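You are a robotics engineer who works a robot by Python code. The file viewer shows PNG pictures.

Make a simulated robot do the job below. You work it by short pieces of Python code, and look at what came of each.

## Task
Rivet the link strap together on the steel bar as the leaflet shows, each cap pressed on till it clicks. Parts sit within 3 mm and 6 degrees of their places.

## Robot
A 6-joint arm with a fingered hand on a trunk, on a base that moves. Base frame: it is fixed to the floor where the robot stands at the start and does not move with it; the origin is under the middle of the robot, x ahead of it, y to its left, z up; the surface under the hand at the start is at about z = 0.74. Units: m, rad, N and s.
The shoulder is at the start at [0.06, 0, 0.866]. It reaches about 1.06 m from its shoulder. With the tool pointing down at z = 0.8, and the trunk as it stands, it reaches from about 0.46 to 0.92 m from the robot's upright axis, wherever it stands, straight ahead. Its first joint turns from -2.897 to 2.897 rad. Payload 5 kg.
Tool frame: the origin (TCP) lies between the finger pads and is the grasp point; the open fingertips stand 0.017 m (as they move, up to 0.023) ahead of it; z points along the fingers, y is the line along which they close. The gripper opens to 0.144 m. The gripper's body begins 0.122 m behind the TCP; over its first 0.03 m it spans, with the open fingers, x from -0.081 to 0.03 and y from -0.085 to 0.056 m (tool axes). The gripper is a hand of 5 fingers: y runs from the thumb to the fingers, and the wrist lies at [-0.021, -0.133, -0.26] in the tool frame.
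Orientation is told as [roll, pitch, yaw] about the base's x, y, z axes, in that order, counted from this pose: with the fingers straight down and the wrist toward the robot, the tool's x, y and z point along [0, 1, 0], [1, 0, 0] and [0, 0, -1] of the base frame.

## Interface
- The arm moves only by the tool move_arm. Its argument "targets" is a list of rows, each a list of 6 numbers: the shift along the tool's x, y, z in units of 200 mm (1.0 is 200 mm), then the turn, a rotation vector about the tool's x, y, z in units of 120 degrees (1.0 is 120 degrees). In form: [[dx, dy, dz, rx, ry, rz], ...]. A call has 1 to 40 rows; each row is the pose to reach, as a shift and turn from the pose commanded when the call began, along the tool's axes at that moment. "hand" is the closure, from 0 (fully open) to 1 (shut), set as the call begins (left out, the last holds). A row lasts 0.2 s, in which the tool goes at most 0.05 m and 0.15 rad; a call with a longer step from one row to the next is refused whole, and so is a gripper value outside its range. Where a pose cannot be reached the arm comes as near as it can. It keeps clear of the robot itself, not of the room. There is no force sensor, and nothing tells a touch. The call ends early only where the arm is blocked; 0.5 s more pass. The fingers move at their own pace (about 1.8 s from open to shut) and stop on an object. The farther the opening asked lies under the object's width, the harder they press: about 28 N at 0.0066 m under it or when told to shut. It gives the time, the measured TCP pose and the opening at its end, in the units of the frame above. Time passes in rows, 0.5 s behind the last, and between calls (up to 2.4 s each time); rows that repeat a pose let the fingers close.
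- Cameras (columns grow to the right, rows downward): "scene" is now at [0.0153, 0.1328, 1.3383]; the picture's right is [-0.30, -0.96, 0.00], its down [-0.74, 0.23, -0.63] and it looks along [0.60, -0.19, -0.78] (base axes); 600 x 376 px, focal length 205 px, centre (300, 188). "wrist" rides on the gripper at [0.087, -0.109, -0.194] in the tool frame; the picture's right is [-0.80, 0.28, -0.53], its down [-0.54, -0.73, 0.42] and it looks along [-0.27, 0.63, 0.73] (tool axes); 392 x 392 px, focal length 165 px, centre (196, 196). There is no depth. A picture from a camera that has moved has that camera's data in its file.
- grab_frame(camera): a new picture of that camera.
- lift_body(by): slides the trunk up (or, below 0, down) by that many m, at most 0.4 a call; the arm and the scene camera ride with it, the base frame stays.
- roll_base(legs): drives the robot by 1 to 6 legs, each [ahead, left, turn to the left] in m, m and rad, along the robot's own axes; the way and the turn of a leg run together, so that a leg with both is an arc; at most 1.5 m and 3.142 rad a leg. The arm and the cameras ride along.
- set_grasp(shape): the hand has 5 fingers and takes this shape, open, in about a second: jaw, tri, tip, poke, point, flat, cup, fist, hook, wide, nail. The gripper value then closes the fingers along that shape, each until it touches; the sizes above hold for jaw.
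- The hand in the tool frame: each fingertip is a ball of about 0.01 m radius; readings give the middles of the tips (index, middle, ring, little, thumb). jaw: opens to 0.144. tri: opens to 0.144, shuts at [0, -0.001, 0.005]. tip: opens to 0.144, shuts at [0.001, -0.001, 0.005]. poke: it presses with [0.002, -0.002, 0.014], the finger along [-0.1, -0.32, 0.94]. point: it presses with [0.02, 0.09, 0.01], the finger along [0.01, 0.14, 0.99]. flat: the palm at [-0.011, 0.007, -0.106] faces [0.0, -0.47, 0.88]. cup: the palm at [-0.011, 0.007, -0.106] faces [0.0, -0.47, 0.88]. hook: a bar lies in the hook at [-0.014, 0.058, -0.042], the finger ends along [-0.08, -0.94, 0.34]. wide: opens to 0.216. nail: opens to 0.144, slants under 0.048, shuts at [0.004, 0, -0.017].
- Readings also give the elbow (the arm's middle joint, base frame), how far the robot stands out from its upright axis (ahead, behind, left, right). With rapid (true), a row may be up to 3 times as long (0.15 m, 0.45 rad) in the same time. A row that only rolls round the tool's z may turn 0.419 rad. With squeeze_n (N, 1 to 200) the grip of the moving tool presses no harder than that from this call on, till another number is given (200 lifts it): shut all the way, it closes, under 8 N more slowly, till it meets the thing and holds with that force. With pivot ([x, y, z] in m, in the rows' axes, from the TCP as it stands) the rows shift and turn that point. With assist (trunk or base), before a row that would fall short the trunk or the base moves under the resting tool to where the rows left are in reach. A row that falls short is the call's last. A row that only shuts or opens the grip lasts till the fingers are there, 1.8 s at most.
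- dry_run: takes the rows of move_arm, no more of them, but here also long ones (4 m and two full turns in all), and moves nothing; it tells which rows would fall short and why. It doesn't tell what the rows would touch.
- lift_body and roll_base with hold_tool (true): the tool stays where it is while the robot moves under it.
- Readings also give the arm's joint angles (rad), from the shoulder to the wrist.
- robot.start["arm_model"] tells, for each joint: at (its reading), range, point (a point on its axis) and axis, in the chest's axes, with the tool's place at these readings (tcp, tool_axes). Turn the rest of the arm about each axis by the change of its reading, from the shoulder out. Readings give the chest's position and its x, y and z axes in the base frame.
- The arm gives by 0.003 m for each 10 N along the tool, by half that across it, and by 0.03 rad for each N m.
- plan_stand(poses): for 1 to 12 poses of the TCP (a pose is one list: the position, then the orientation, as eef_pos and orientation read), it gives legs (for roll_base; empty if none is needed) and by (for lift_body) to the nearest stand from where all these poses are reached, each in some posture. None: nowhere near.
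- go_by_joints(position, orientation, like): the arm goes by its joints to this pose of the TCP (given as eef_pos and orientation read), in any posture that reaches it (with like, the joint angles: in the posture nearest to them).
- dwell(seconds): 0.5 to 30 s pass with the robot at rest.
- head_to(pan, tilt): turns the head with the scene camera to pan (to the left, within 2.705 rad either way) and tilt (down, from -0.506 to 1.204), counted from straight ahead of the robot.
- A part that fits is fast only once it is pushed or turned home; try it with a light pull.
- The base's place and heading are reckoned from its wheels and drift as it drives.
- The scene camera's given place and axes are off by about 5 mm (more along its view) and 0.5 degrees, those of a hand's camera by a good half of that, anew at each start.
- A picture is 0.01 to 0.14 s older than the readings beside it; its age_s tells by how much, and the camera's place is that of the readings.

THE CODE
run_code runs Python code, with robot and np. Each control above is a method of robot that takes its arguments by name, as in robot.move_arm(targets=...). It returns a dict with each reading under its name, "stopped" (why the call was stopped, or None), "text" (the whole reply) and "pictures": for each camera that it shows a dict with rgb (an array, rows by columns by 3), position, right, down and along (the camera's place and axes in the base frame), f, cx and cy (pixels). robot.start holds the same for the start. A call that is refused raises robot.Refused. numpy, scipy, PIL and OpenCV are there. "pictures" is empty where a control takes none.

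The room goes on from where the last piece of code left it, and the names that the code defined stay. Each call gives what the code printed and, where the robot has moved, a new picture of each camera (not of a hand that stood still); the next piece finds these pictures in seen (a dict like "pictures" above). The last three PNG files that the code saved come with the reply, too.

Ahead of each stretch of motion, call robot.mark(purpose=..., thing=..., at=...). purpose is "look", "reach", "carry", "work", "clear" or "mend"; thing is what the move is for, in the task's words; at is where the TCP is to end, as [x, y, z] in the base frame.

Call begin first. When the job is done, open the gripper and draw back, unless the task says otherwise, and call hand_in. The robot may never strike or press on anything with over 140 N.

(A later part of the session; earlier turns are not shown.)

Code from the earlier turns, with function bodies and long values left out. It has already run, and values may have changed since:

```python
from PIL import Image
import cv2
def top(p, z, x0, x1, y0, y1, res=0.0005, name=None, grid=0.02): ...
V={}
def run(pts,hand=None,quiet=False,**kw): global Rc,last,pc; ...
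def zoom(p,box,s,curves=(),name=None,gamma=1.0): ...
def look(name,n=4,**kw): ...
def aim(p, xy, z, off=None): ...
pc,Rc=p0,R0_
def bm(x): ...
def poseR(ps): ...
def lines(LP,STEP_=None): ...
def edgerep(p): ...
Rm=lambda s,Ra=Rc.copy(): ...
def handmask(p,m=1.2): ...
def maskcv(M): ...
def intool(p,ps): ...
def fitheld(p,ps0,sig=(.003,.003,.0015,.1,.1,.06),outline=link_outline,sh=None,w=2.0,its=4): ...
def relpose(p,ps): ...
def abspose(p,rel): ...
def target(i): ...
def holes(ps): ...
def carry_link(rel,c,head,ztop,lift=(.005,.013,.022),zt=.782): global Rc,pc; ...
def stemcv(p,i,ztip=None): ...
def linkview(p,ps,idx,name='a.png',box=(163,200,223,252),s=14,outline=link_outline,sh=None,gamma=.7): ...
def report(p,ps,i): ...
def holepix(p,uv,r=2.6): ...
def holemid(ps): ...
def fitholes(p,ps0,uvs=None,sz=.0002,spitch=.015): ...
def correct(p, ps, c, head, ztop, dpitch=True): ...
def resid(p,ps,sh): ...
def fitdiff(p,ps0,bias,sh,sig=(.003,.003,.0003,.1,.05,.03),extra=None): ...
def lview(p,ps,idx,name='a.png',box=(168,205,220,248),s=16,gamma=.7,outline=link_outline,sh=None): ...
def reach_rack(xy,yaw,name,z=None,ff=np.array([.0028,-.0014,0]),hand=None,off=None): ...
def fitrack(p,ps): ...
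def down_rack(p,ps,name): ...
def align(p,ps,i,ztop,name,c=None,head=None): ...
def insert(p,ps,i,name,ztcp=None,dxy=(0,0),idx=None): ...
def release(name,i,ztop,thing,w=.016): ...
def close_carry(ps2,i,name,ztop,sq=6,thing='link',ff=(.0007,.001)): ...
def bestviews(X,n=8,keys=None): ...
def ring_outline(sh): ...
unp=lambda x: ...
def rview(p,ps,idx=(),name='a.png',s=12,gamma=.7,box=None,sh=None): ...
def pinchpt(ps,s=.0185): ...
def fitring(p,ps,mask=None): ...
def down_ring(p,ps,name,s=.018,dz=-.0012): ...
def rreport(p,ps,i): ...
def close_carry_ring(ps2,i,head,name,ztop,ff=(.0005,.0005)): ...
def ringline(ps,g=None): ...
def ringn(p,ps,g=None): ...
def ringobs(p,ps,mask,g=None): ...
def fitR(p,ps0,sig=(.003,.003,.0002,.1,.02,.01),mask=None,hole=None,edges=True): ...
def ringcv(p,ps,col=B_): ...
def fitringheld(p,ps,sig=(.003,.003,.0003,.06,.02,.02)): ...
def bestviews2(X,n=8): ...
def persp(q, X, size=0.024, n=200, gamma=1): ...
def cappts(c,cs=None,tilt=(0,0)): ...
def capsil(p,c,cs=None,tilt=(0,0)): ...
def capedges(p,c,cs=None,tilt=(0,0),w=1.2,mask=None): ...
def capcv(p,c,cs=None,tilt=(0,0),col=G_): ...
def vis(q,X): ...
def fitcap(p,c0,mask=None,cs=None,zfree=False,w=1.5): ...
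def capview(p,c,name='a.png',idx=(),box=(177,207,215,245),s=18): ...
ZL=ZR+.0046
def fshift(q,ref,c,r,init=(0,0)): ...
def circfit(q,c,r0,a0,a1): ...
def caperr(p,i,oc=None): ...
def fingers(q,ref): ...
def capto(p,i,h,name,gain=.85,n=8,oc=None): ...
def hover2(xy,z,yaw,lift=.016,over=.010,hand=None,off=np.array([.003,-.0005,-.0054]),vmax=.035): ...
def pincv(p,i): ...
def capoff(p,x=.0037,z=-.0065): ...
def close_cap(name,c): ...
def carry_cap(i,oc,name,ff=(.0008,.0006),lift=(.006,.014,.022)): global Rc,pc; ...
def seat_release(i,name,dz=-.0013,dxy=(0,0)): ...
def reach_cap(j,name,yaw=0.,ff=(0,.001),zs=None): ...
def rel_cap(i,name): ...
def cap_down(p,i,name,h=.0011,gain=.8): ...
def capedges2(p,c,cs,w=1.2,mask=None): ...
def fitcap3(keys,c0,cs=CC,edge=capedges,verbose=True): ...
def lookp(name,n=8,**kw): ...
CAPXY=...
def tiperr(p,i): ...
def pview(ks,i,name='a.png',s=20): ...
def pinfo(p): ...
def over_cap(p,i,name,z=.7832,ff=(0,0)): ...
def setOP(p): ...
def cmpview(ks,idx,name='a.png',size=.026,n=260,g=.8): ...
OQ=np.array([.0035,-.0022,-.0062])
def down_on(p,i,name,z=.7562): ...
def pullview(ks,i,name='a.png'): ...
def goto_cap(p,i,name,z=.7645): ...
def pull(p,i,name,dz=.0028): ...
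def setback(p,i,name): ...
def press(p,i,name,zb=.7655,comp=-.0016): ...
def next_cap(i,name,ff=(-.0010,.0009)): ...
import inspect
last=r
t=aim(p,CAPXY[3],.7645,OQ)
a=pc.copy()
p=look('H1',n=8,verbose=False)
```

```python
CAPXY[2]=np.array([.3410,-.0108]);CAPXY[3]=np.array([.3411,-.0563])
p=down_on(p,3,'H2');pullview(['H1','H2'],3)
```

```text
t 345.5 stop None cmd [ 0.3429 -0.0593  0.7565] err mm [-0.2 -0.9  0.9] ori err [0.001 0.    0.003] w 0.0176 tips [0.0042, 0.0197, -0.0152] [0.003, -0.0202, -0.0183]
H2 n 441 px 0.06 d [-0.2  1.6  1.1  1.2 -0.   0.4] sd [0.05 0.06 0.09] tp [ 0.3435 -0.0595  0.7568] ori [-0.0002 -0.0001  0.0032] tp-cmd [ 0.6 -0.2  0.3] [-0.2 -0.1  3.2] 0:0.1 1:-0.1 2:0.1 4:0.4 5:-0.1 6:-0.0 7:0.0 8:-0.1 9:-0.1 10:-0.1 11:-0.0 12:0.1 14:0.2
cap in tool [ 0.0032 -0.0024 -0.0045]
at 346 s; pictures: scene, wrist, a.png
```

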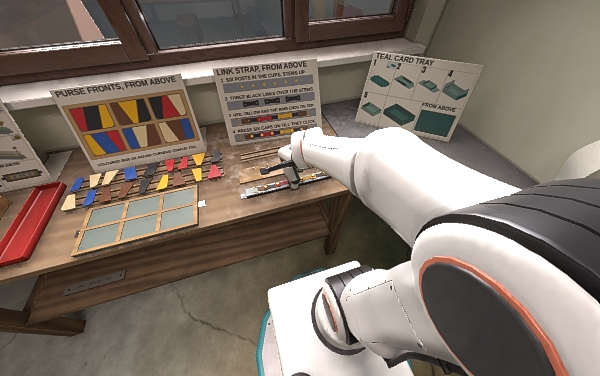

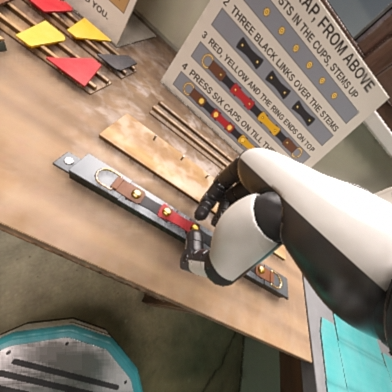

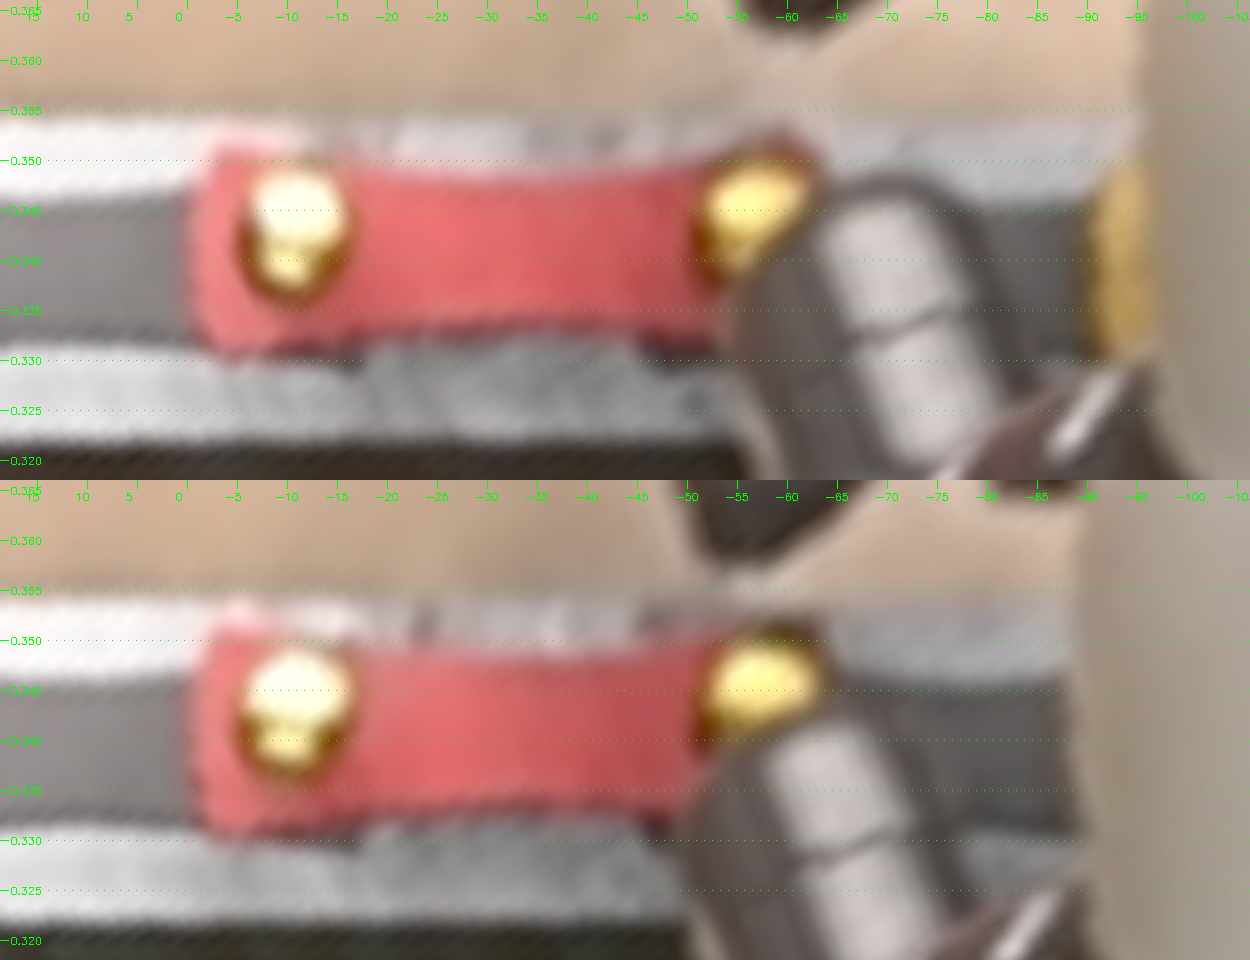

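```python
p=pull(p,3,'H')
```

```text
index mm [ 0.49 -1.78] thumb mm [-0.6   1.74]
[ 0.3434 -0.0603  0.7554] 0.0022
index mm [ 0.05 -0.07] thumb mm [-0.02  0.36]
[ 0.3427 -0.0603  0.7583]
at 350 s; pictures: scene, wrist, a.png
```

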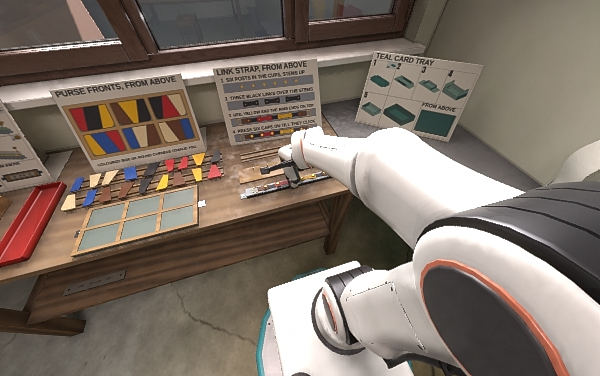

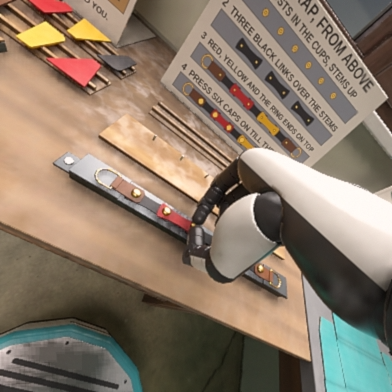

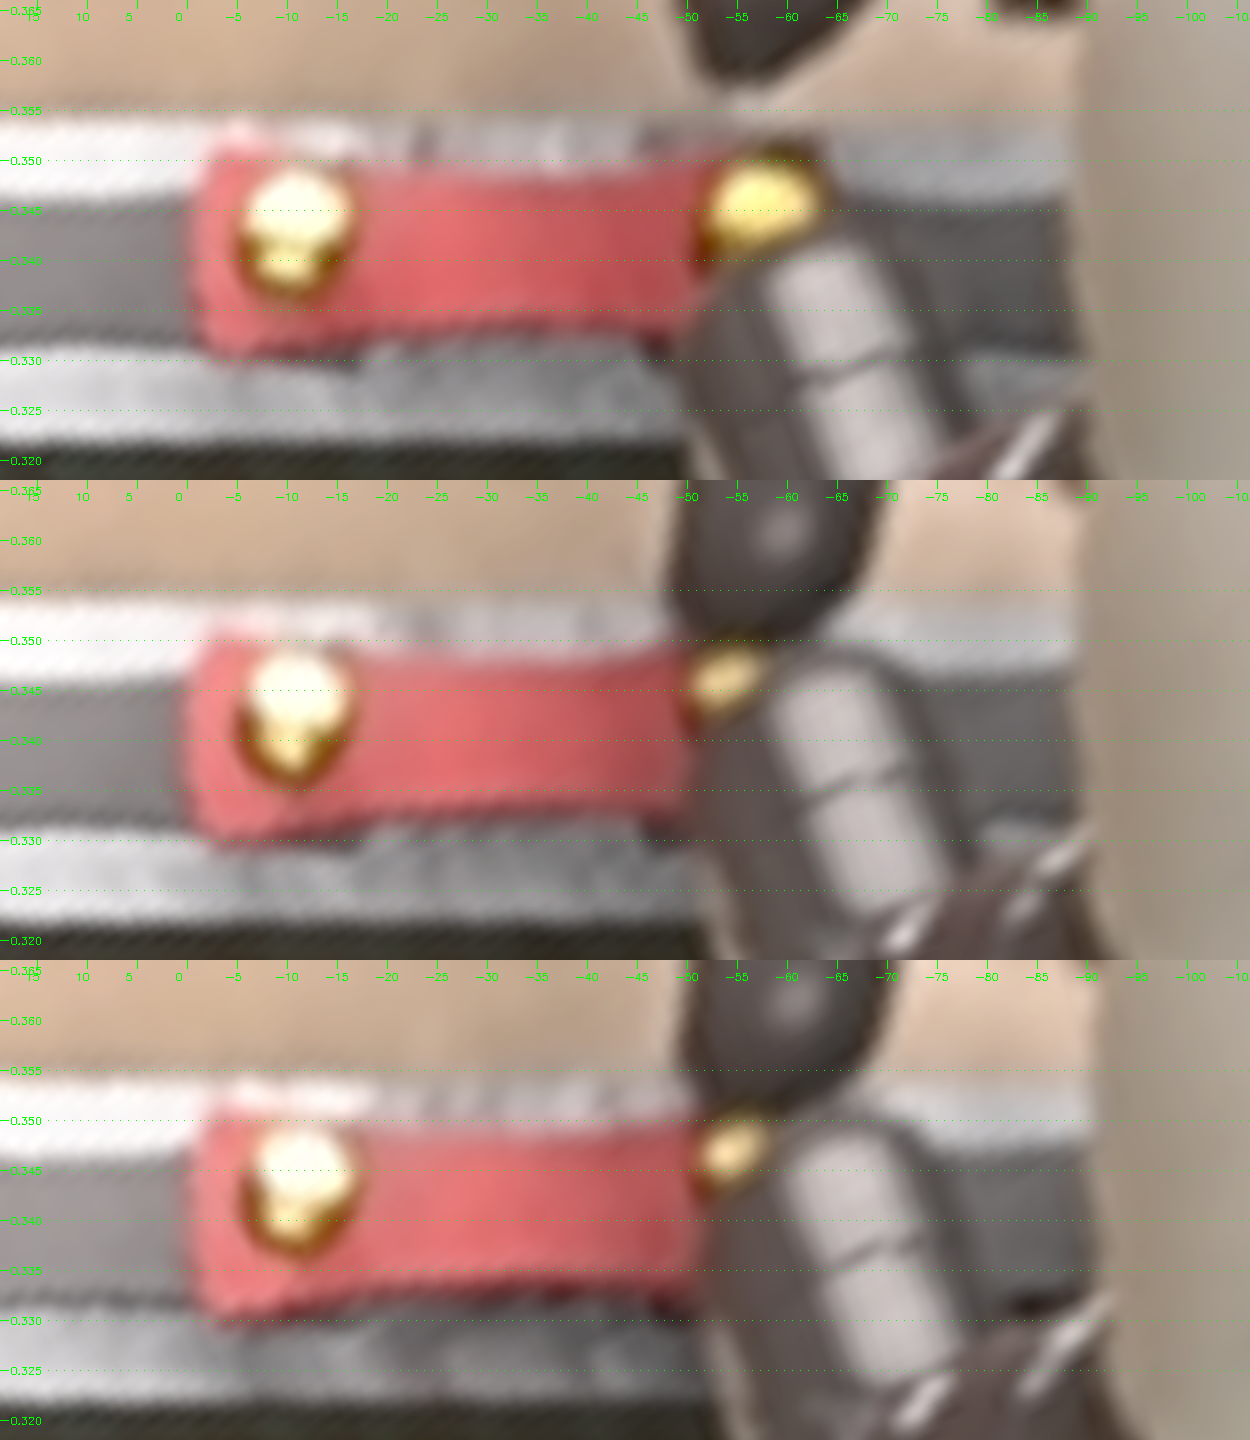

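```python
import matplotlib
matplotlib.use('Agg')
import matplotlib.pyplot as plt
def profs(ks,ys,name='a.png'):
    fig,ax=plt.subplots(len(ys),1,figsize=(11,3*len(ys)))
    for a_,(y0,y1,ch) in zip(ax,ys):
        for k in ks:
            im=top(V[k],ZL,.318,.362,y0,y1,.0001,None,0).astype(float)
            xs=np.arange(.362,.318,-.0001)[:im.shape[0]]
            g=im[...,1].mean(1) if ch=='g' else (im[...,0]-im[...,1]).mean(1)
            a_.plot(xs*1e3,g,label=k)
        a_.legend();a_.set_title(str((y0,y1,ch)));a_.grid()
    fig.tight_layout();fig.savefig(name,dpi=90);plt.close(fig)
profs(['H2','H3','H4'],[(-.046,-.036,'r'),(-.046,-.036,'g'),(-.087,-.079,'g'),(.002,.010,'g')])
```

```text
Traceback (most recent call last):
  File "code192", line 1, in <module>
    import matplotlib
ModuleNotFoundError: No module named 'matplotlib'
at 350 s; pictures: none, as the robot has not moved
```

```python
def profs(ks,ys,name='a.png'):
    out=[];cols=[(0,0,255),(0,160,0),(255,0,0),(0,0,0)]
    for (y0,y1,ch) in ys:
        c=np.full((270,1100,3),255,np.uint8)
        for x in np.arange(320,361,2):
            u=int((x-318)*25);cv2.line(c,(u,0),(u,269),(220,220,220),1);cv2.putText(c,str(x),(u-12,265),0,.35,(0,0,0),1)
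        for k,col in zip(ks,cols):
            im=top(V[k],ZL,.318,.362,y0,y1,.0001,None,0).astype(float)
            xs=np.arange(.362,.318,-.0001)[:im.shape[0]]
            g=im[...,1].mean(1) if ch=='g' else 1.5*(im[...,0]-im[...,1]).mean(1)+20
            cv2.polylines(c,[np.c_[(xs*1e3-318)*25,260-g].astype(np.int32)],False,col,1,cv2.LINE_AA)
        cv2.putText(c,str((y0,y1,ch)),(5,15),0,.5,(0,0,0),1);out.append(c)
    Image.fromarray(np.vstack(out)).save(name)
profs(['H2','H3','H4'],[(-.046,-.036,'r'),(-.046,-.036,'g'),(-.087,-.079,'g'),(.002,.010,'g')])
```

```text
at 350 s; pictures: a.png
```

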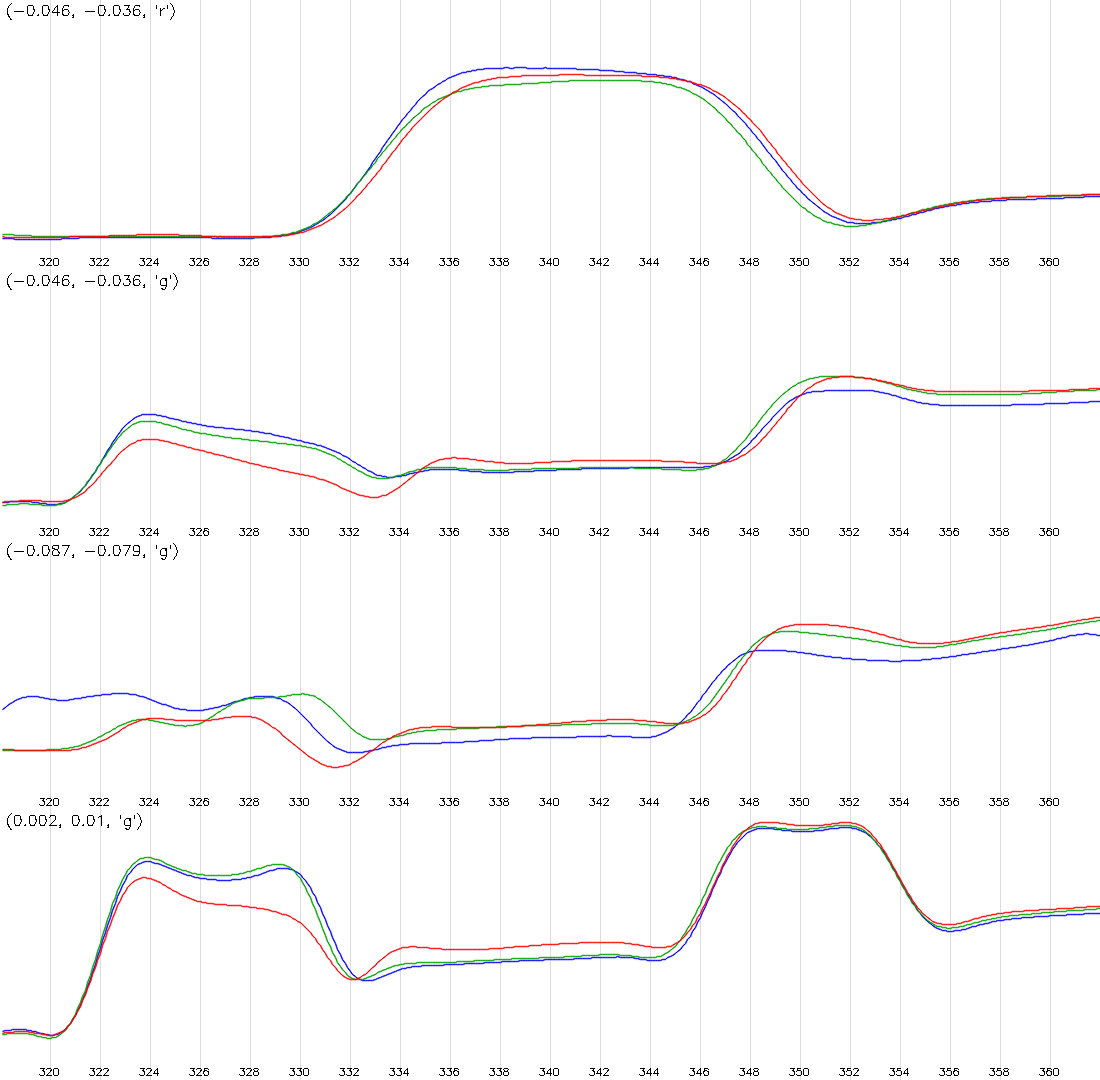

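```python
p=setback(p,3,'H')
```

```text
[ 0.3433 -0.0601  0.757 ]
at 352 s; pictures: scene, wrist, b.png
```

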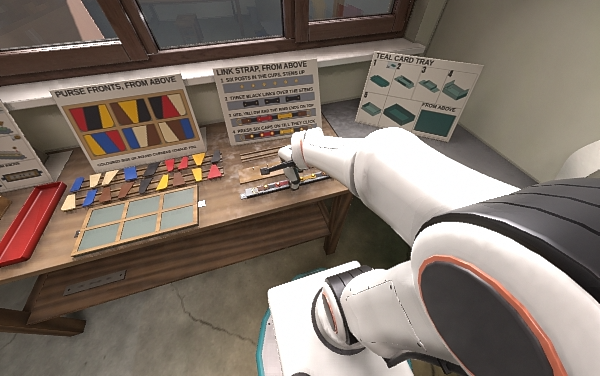

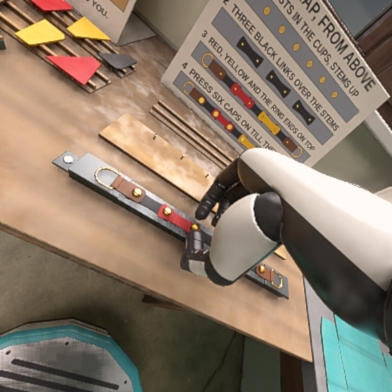

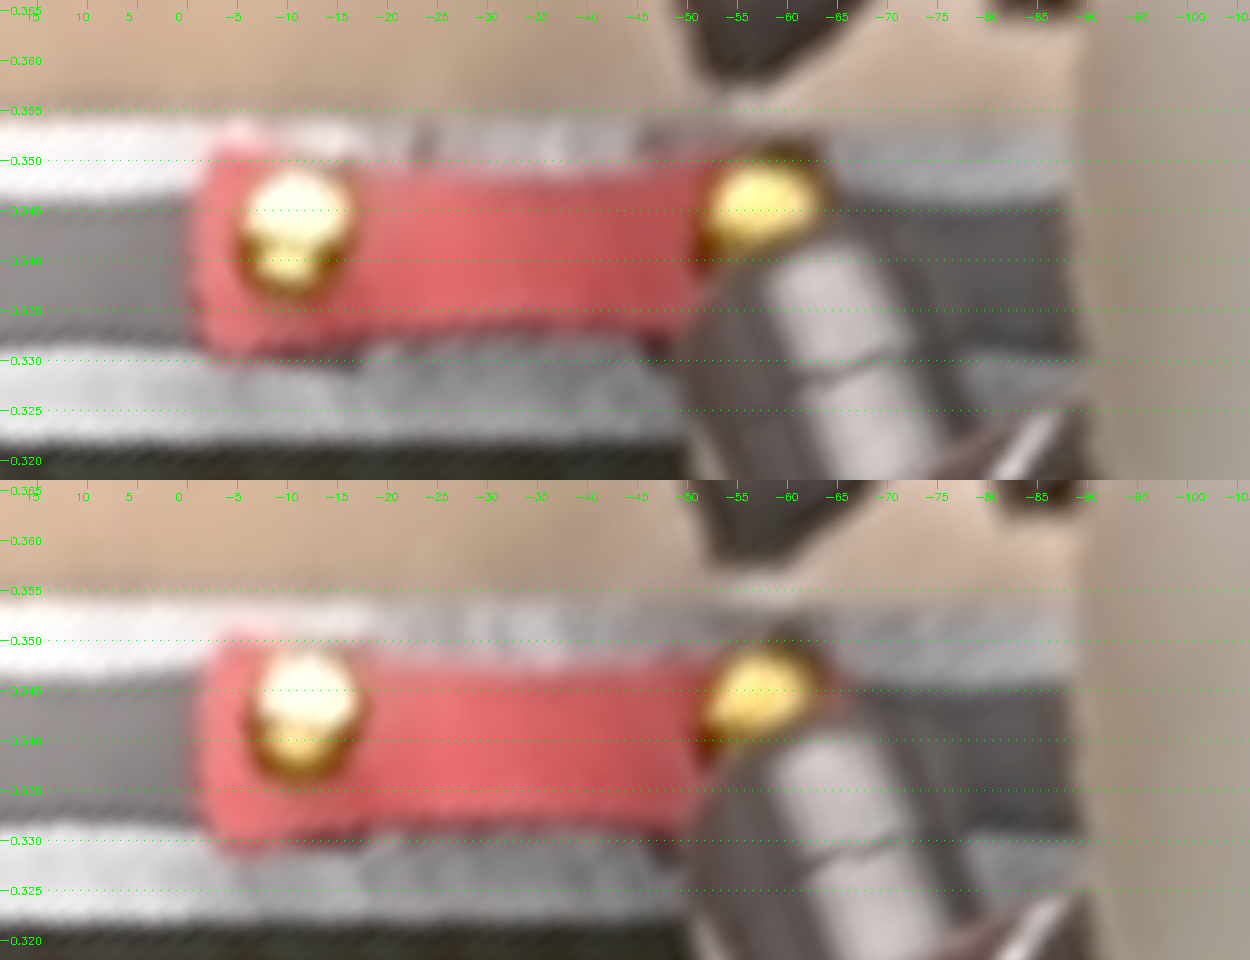

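```python
t=aim(p,CAPXY[4],.7645,OQ);a=pc.copy();robot.mark(purpose='reach',thing='cap',at=[float(t[0]),float(t[1]),.756])
run([(a+[0,0,.007],Rc),(np.r_[a[:2]*.9+t[:2]*.1,.769],Rc),(np.r_[a[:2]*.45+t[:2]*.55,.771],Rc),(np.r_[a[:2]*.05+t[:2]*.95,.768],Rc),(t,Rc)],quiet=True)
p=look('I1',n=8,verbose=False)
pullview(['I1'],4)
top(p,ZL,.318,.366,-.12,.095,.00018,'b.png',.005);print(p['tp'])
```

```text
[ 0.3426 -0.1039  0.7642]
at 354 s; pictures: scene, wrist, a.png, b.png
```

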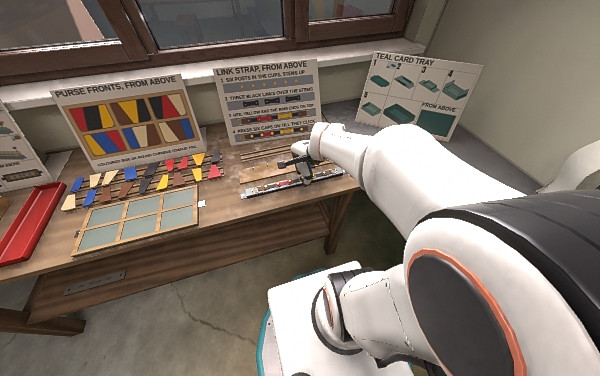

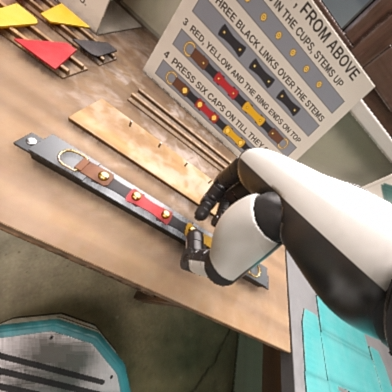

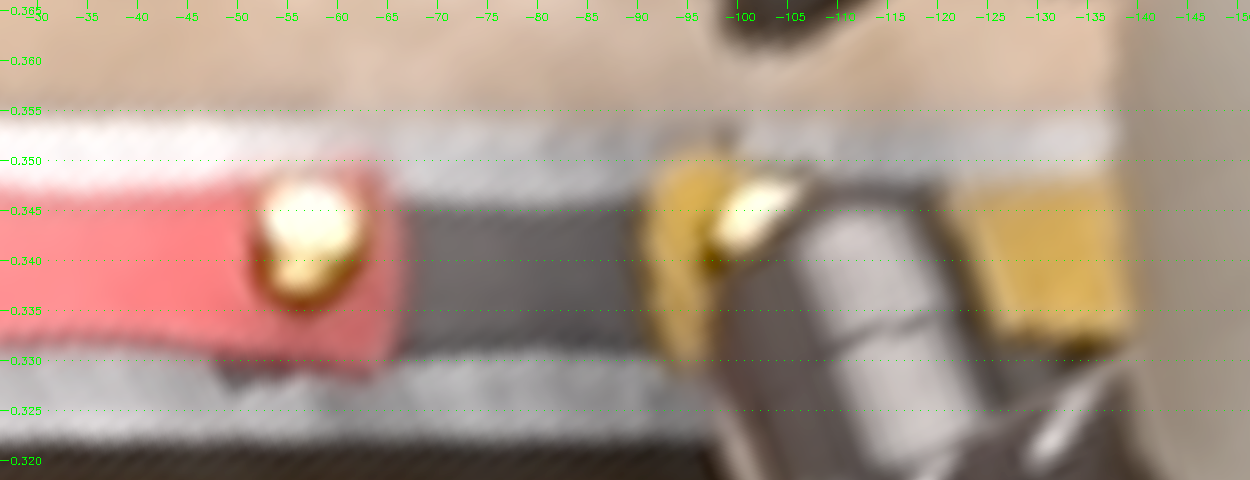

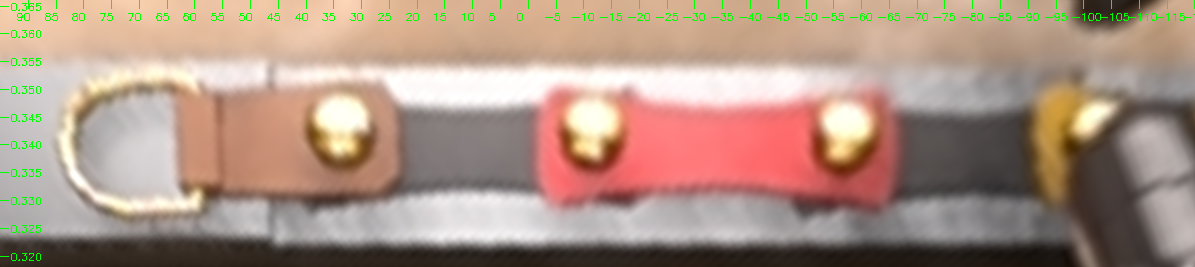

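```python
CAPXY[4]=np.array([.3403,-.1020])
p=down_on(p,4,'I2');pullview(['I1','I2'],4)
```

```text
t 354.7 stop None cmd [ 0.3423 -0.1055  0.7567] err mm [-0.6 -1.2  1. ] ori err [0.002 0.001 0.003] w 0.017 tips [0.0041, 0.0201, -0.0154] [0.0032, -0.019, -0.0182]
I2 n 422 px 0.06 d [-0.4  0.7 -0.4  2.   0.   0.8] sd [0.07 0.09 0.13] tp [ 0.3422 -0.1062  0.7562] ori [0.0006 0.0012 0.0037] tp-cmd [-0.1 -0.7 -0.5] [0.6 1.2 3.7] 0:0.1 1:-0.1 2:0.1 4:0.4 5:-0.1 6:-0.6 8:-0.1 9:-0.0 10:-0.2 12:0.1 14:0.2
cap in tool [ 0.0042 -0.0019 -0.0051]
at 355 s; pictures: scene, wrist, a.png
```

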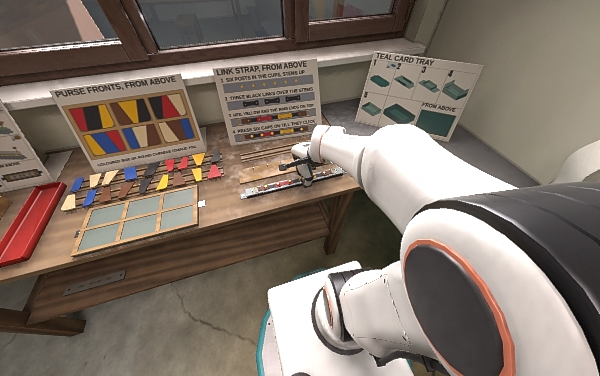

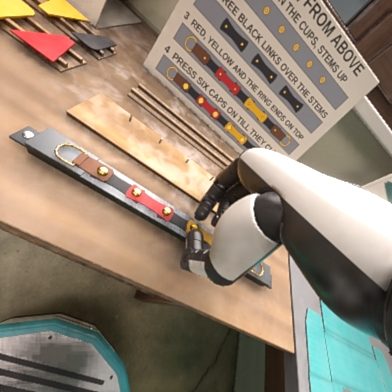

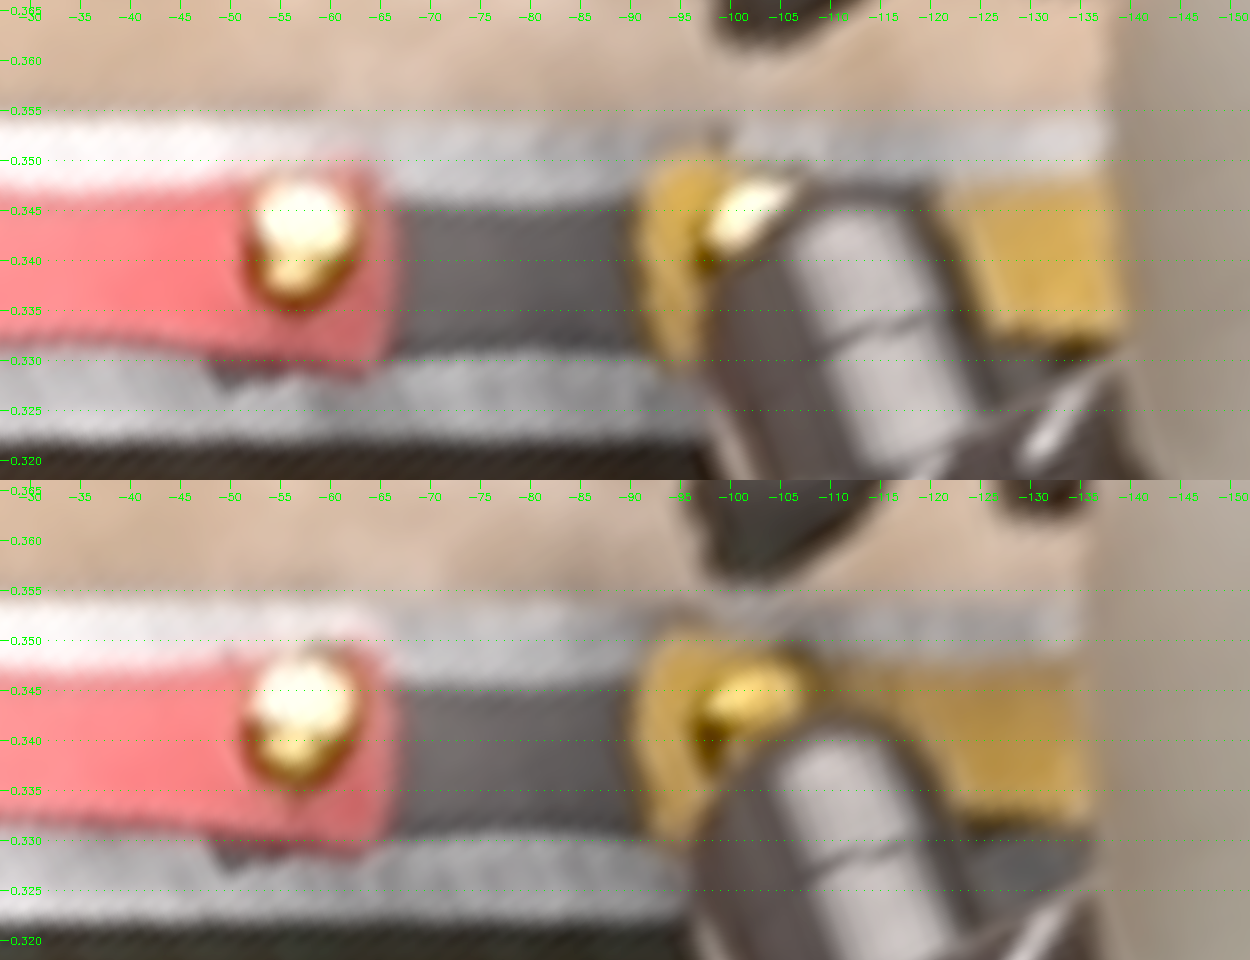

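```python
p=pull(p,4,'I')
profs(['I2','I3','I4'],[(-.086,-.074,'g'),(-.133,-.126,'r'),(-.046,-.036,'g')],'b.png')
```

```text
index mm [ 1.07 -1.78] thumb mm [-0.01 -0.31]
[ 0.3431 -0.106   0.7567] 0.0025
index mm [ 0.12 -1.6 ] thumb mm [-0.38  3.54]
[ 0.3427 -0.1058  0.7604]
at 358 s; pictures: scene, wrist, a.png, b.png
```

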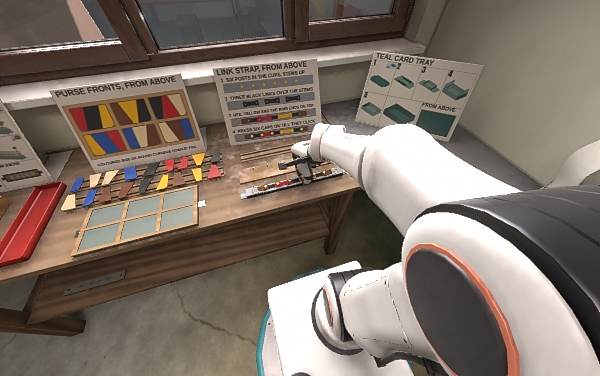

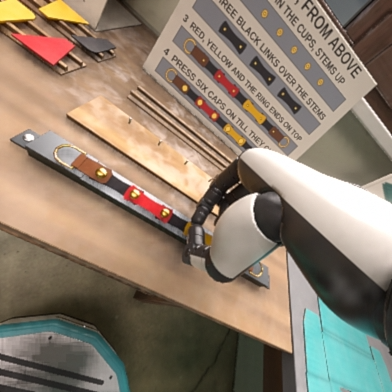

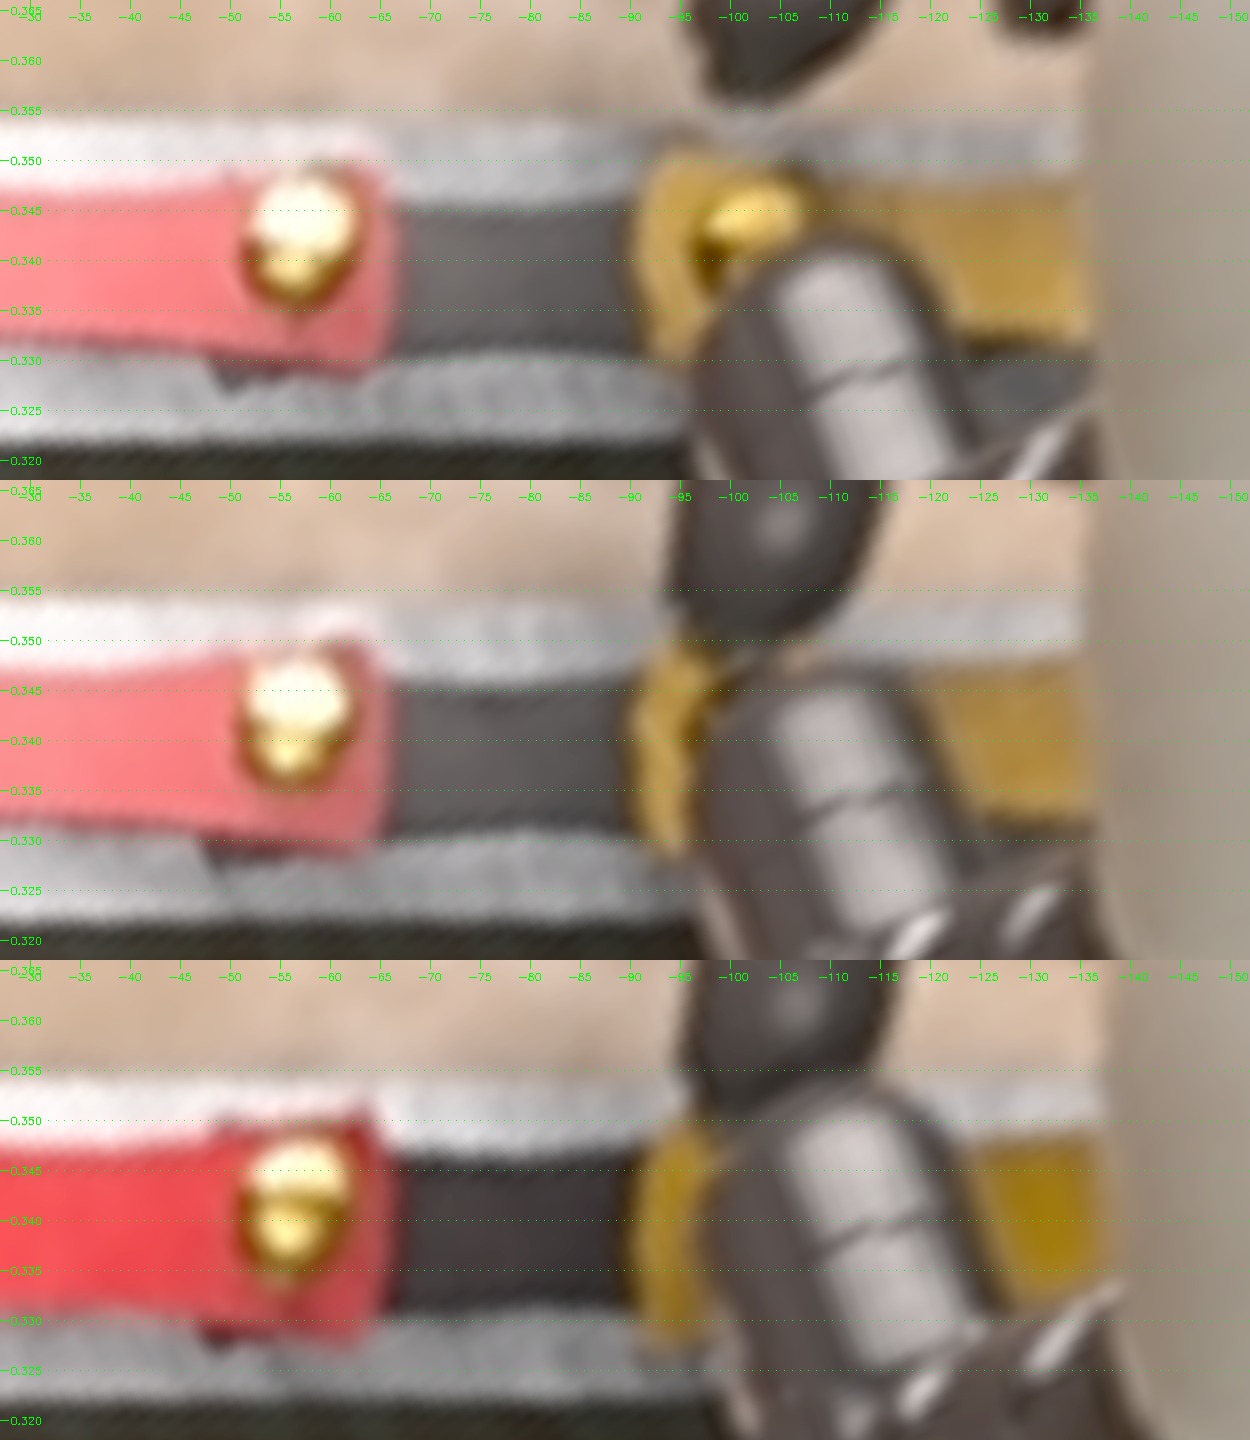

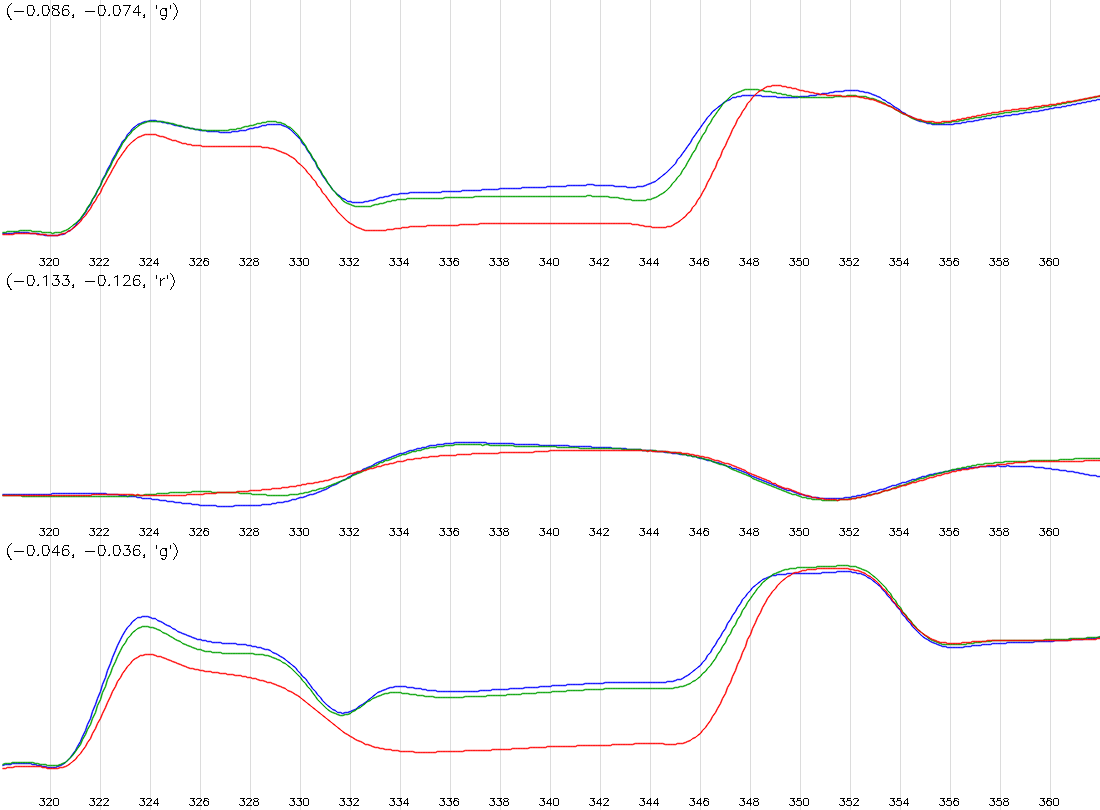

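```python
print(last['width'],last['fingertips'][0],last['fingertips'][4])
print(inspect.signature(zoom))
p=look('I4b',n=10,verbose=False);fingers(p,V['I4'])
ims=[top(V[k],ZL,.312,.370,-.25,.095,.00025,None,.01) for k in ('I2','I3','I4','I4b')]
Image.fromarray(np.vstack(ims)).save('a.png')
ims=[cv2.resize(V[k]['rgb'][195:275,150:240],None,fx=7,fy=7,interpolation=cv2.INTER_CUBIC) for k in ('I3','I4b')]
Image.fromarray(((np.hstack(ims)/255.)**.7*255).astype(np.uint8)).save('b.png')
```

```text
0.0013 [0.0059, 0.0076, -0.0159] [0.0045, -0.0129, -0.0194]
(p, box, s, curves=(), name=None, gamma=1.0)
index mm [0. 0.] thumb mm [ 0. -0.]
at 358 s; pictures: a.png, b.png
```

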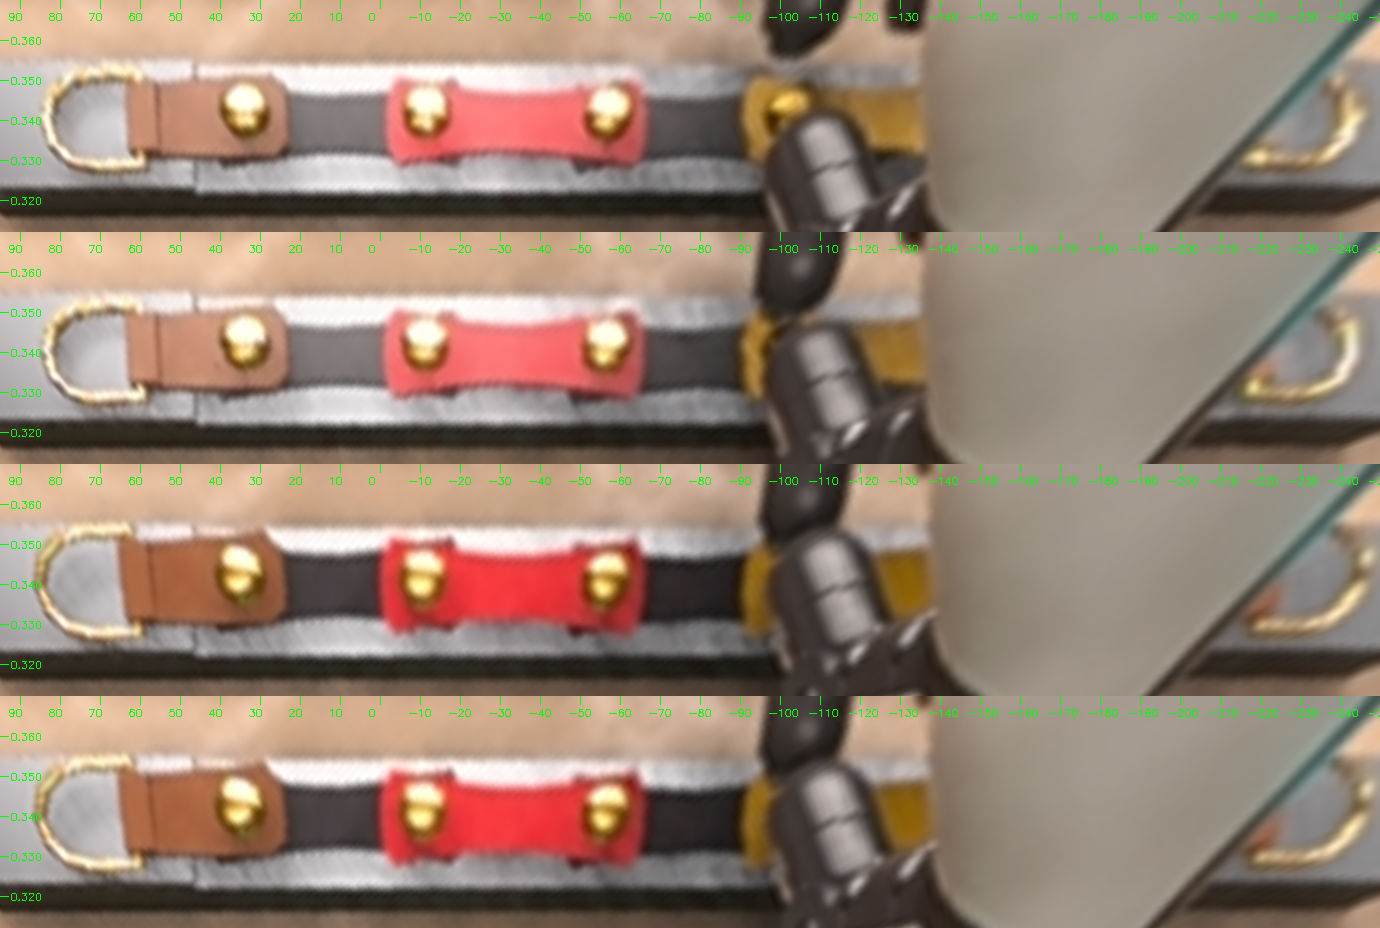

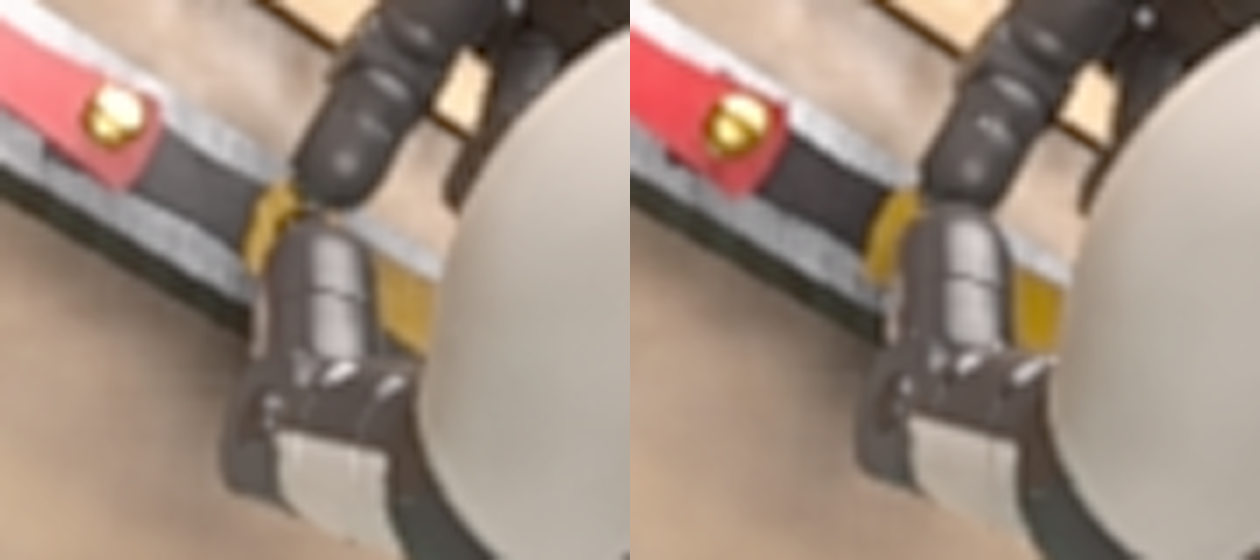

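```python
a=pc.copy()
robot.mark(purpose='carry',thing='link strap',at=[float(v) for v in a+[.0018,-.0005,-.003]])
run([(a+[.0014,-.0004,-.0004],Rc),(a+[.0018,-.0005,-.0017],Rc),(a+[.0018,-.0005,-.003],Rc)])
p=look('I5',n=8,verbose=False);print(p['tp']);fingers(p,V['I4'])
ims=[top(V[k],ZL,.312,.370,-.25,.095,.00025,None,.01) for k in ('I2','I4','I5')]
Image.fromarray(np.vstack(ims)).save('a.png')
profs(['I2','I4','I5'],[(-.086,-.074,'g'),(-.040,-.028,'g'),(.004,.016,'g')],'b.png')
```

```text
t 359.1 stop None cmd [ 0.3443 -0.1056  0.7565] err mm [ 0.6 -0.8  1.5] ori err [0.002 0.    0.003] w 0.0 tips [0.0058, 0.0057, -0.0187] [0.0021, -0.0116, -0.0189]
[ 0.3446 -0.1067  0.7567]
index mm [-1.3  -1.17] thumb mm [-0.6   2.62]
at 359 s; pictures: scene, wrist, a.png, b.png
```

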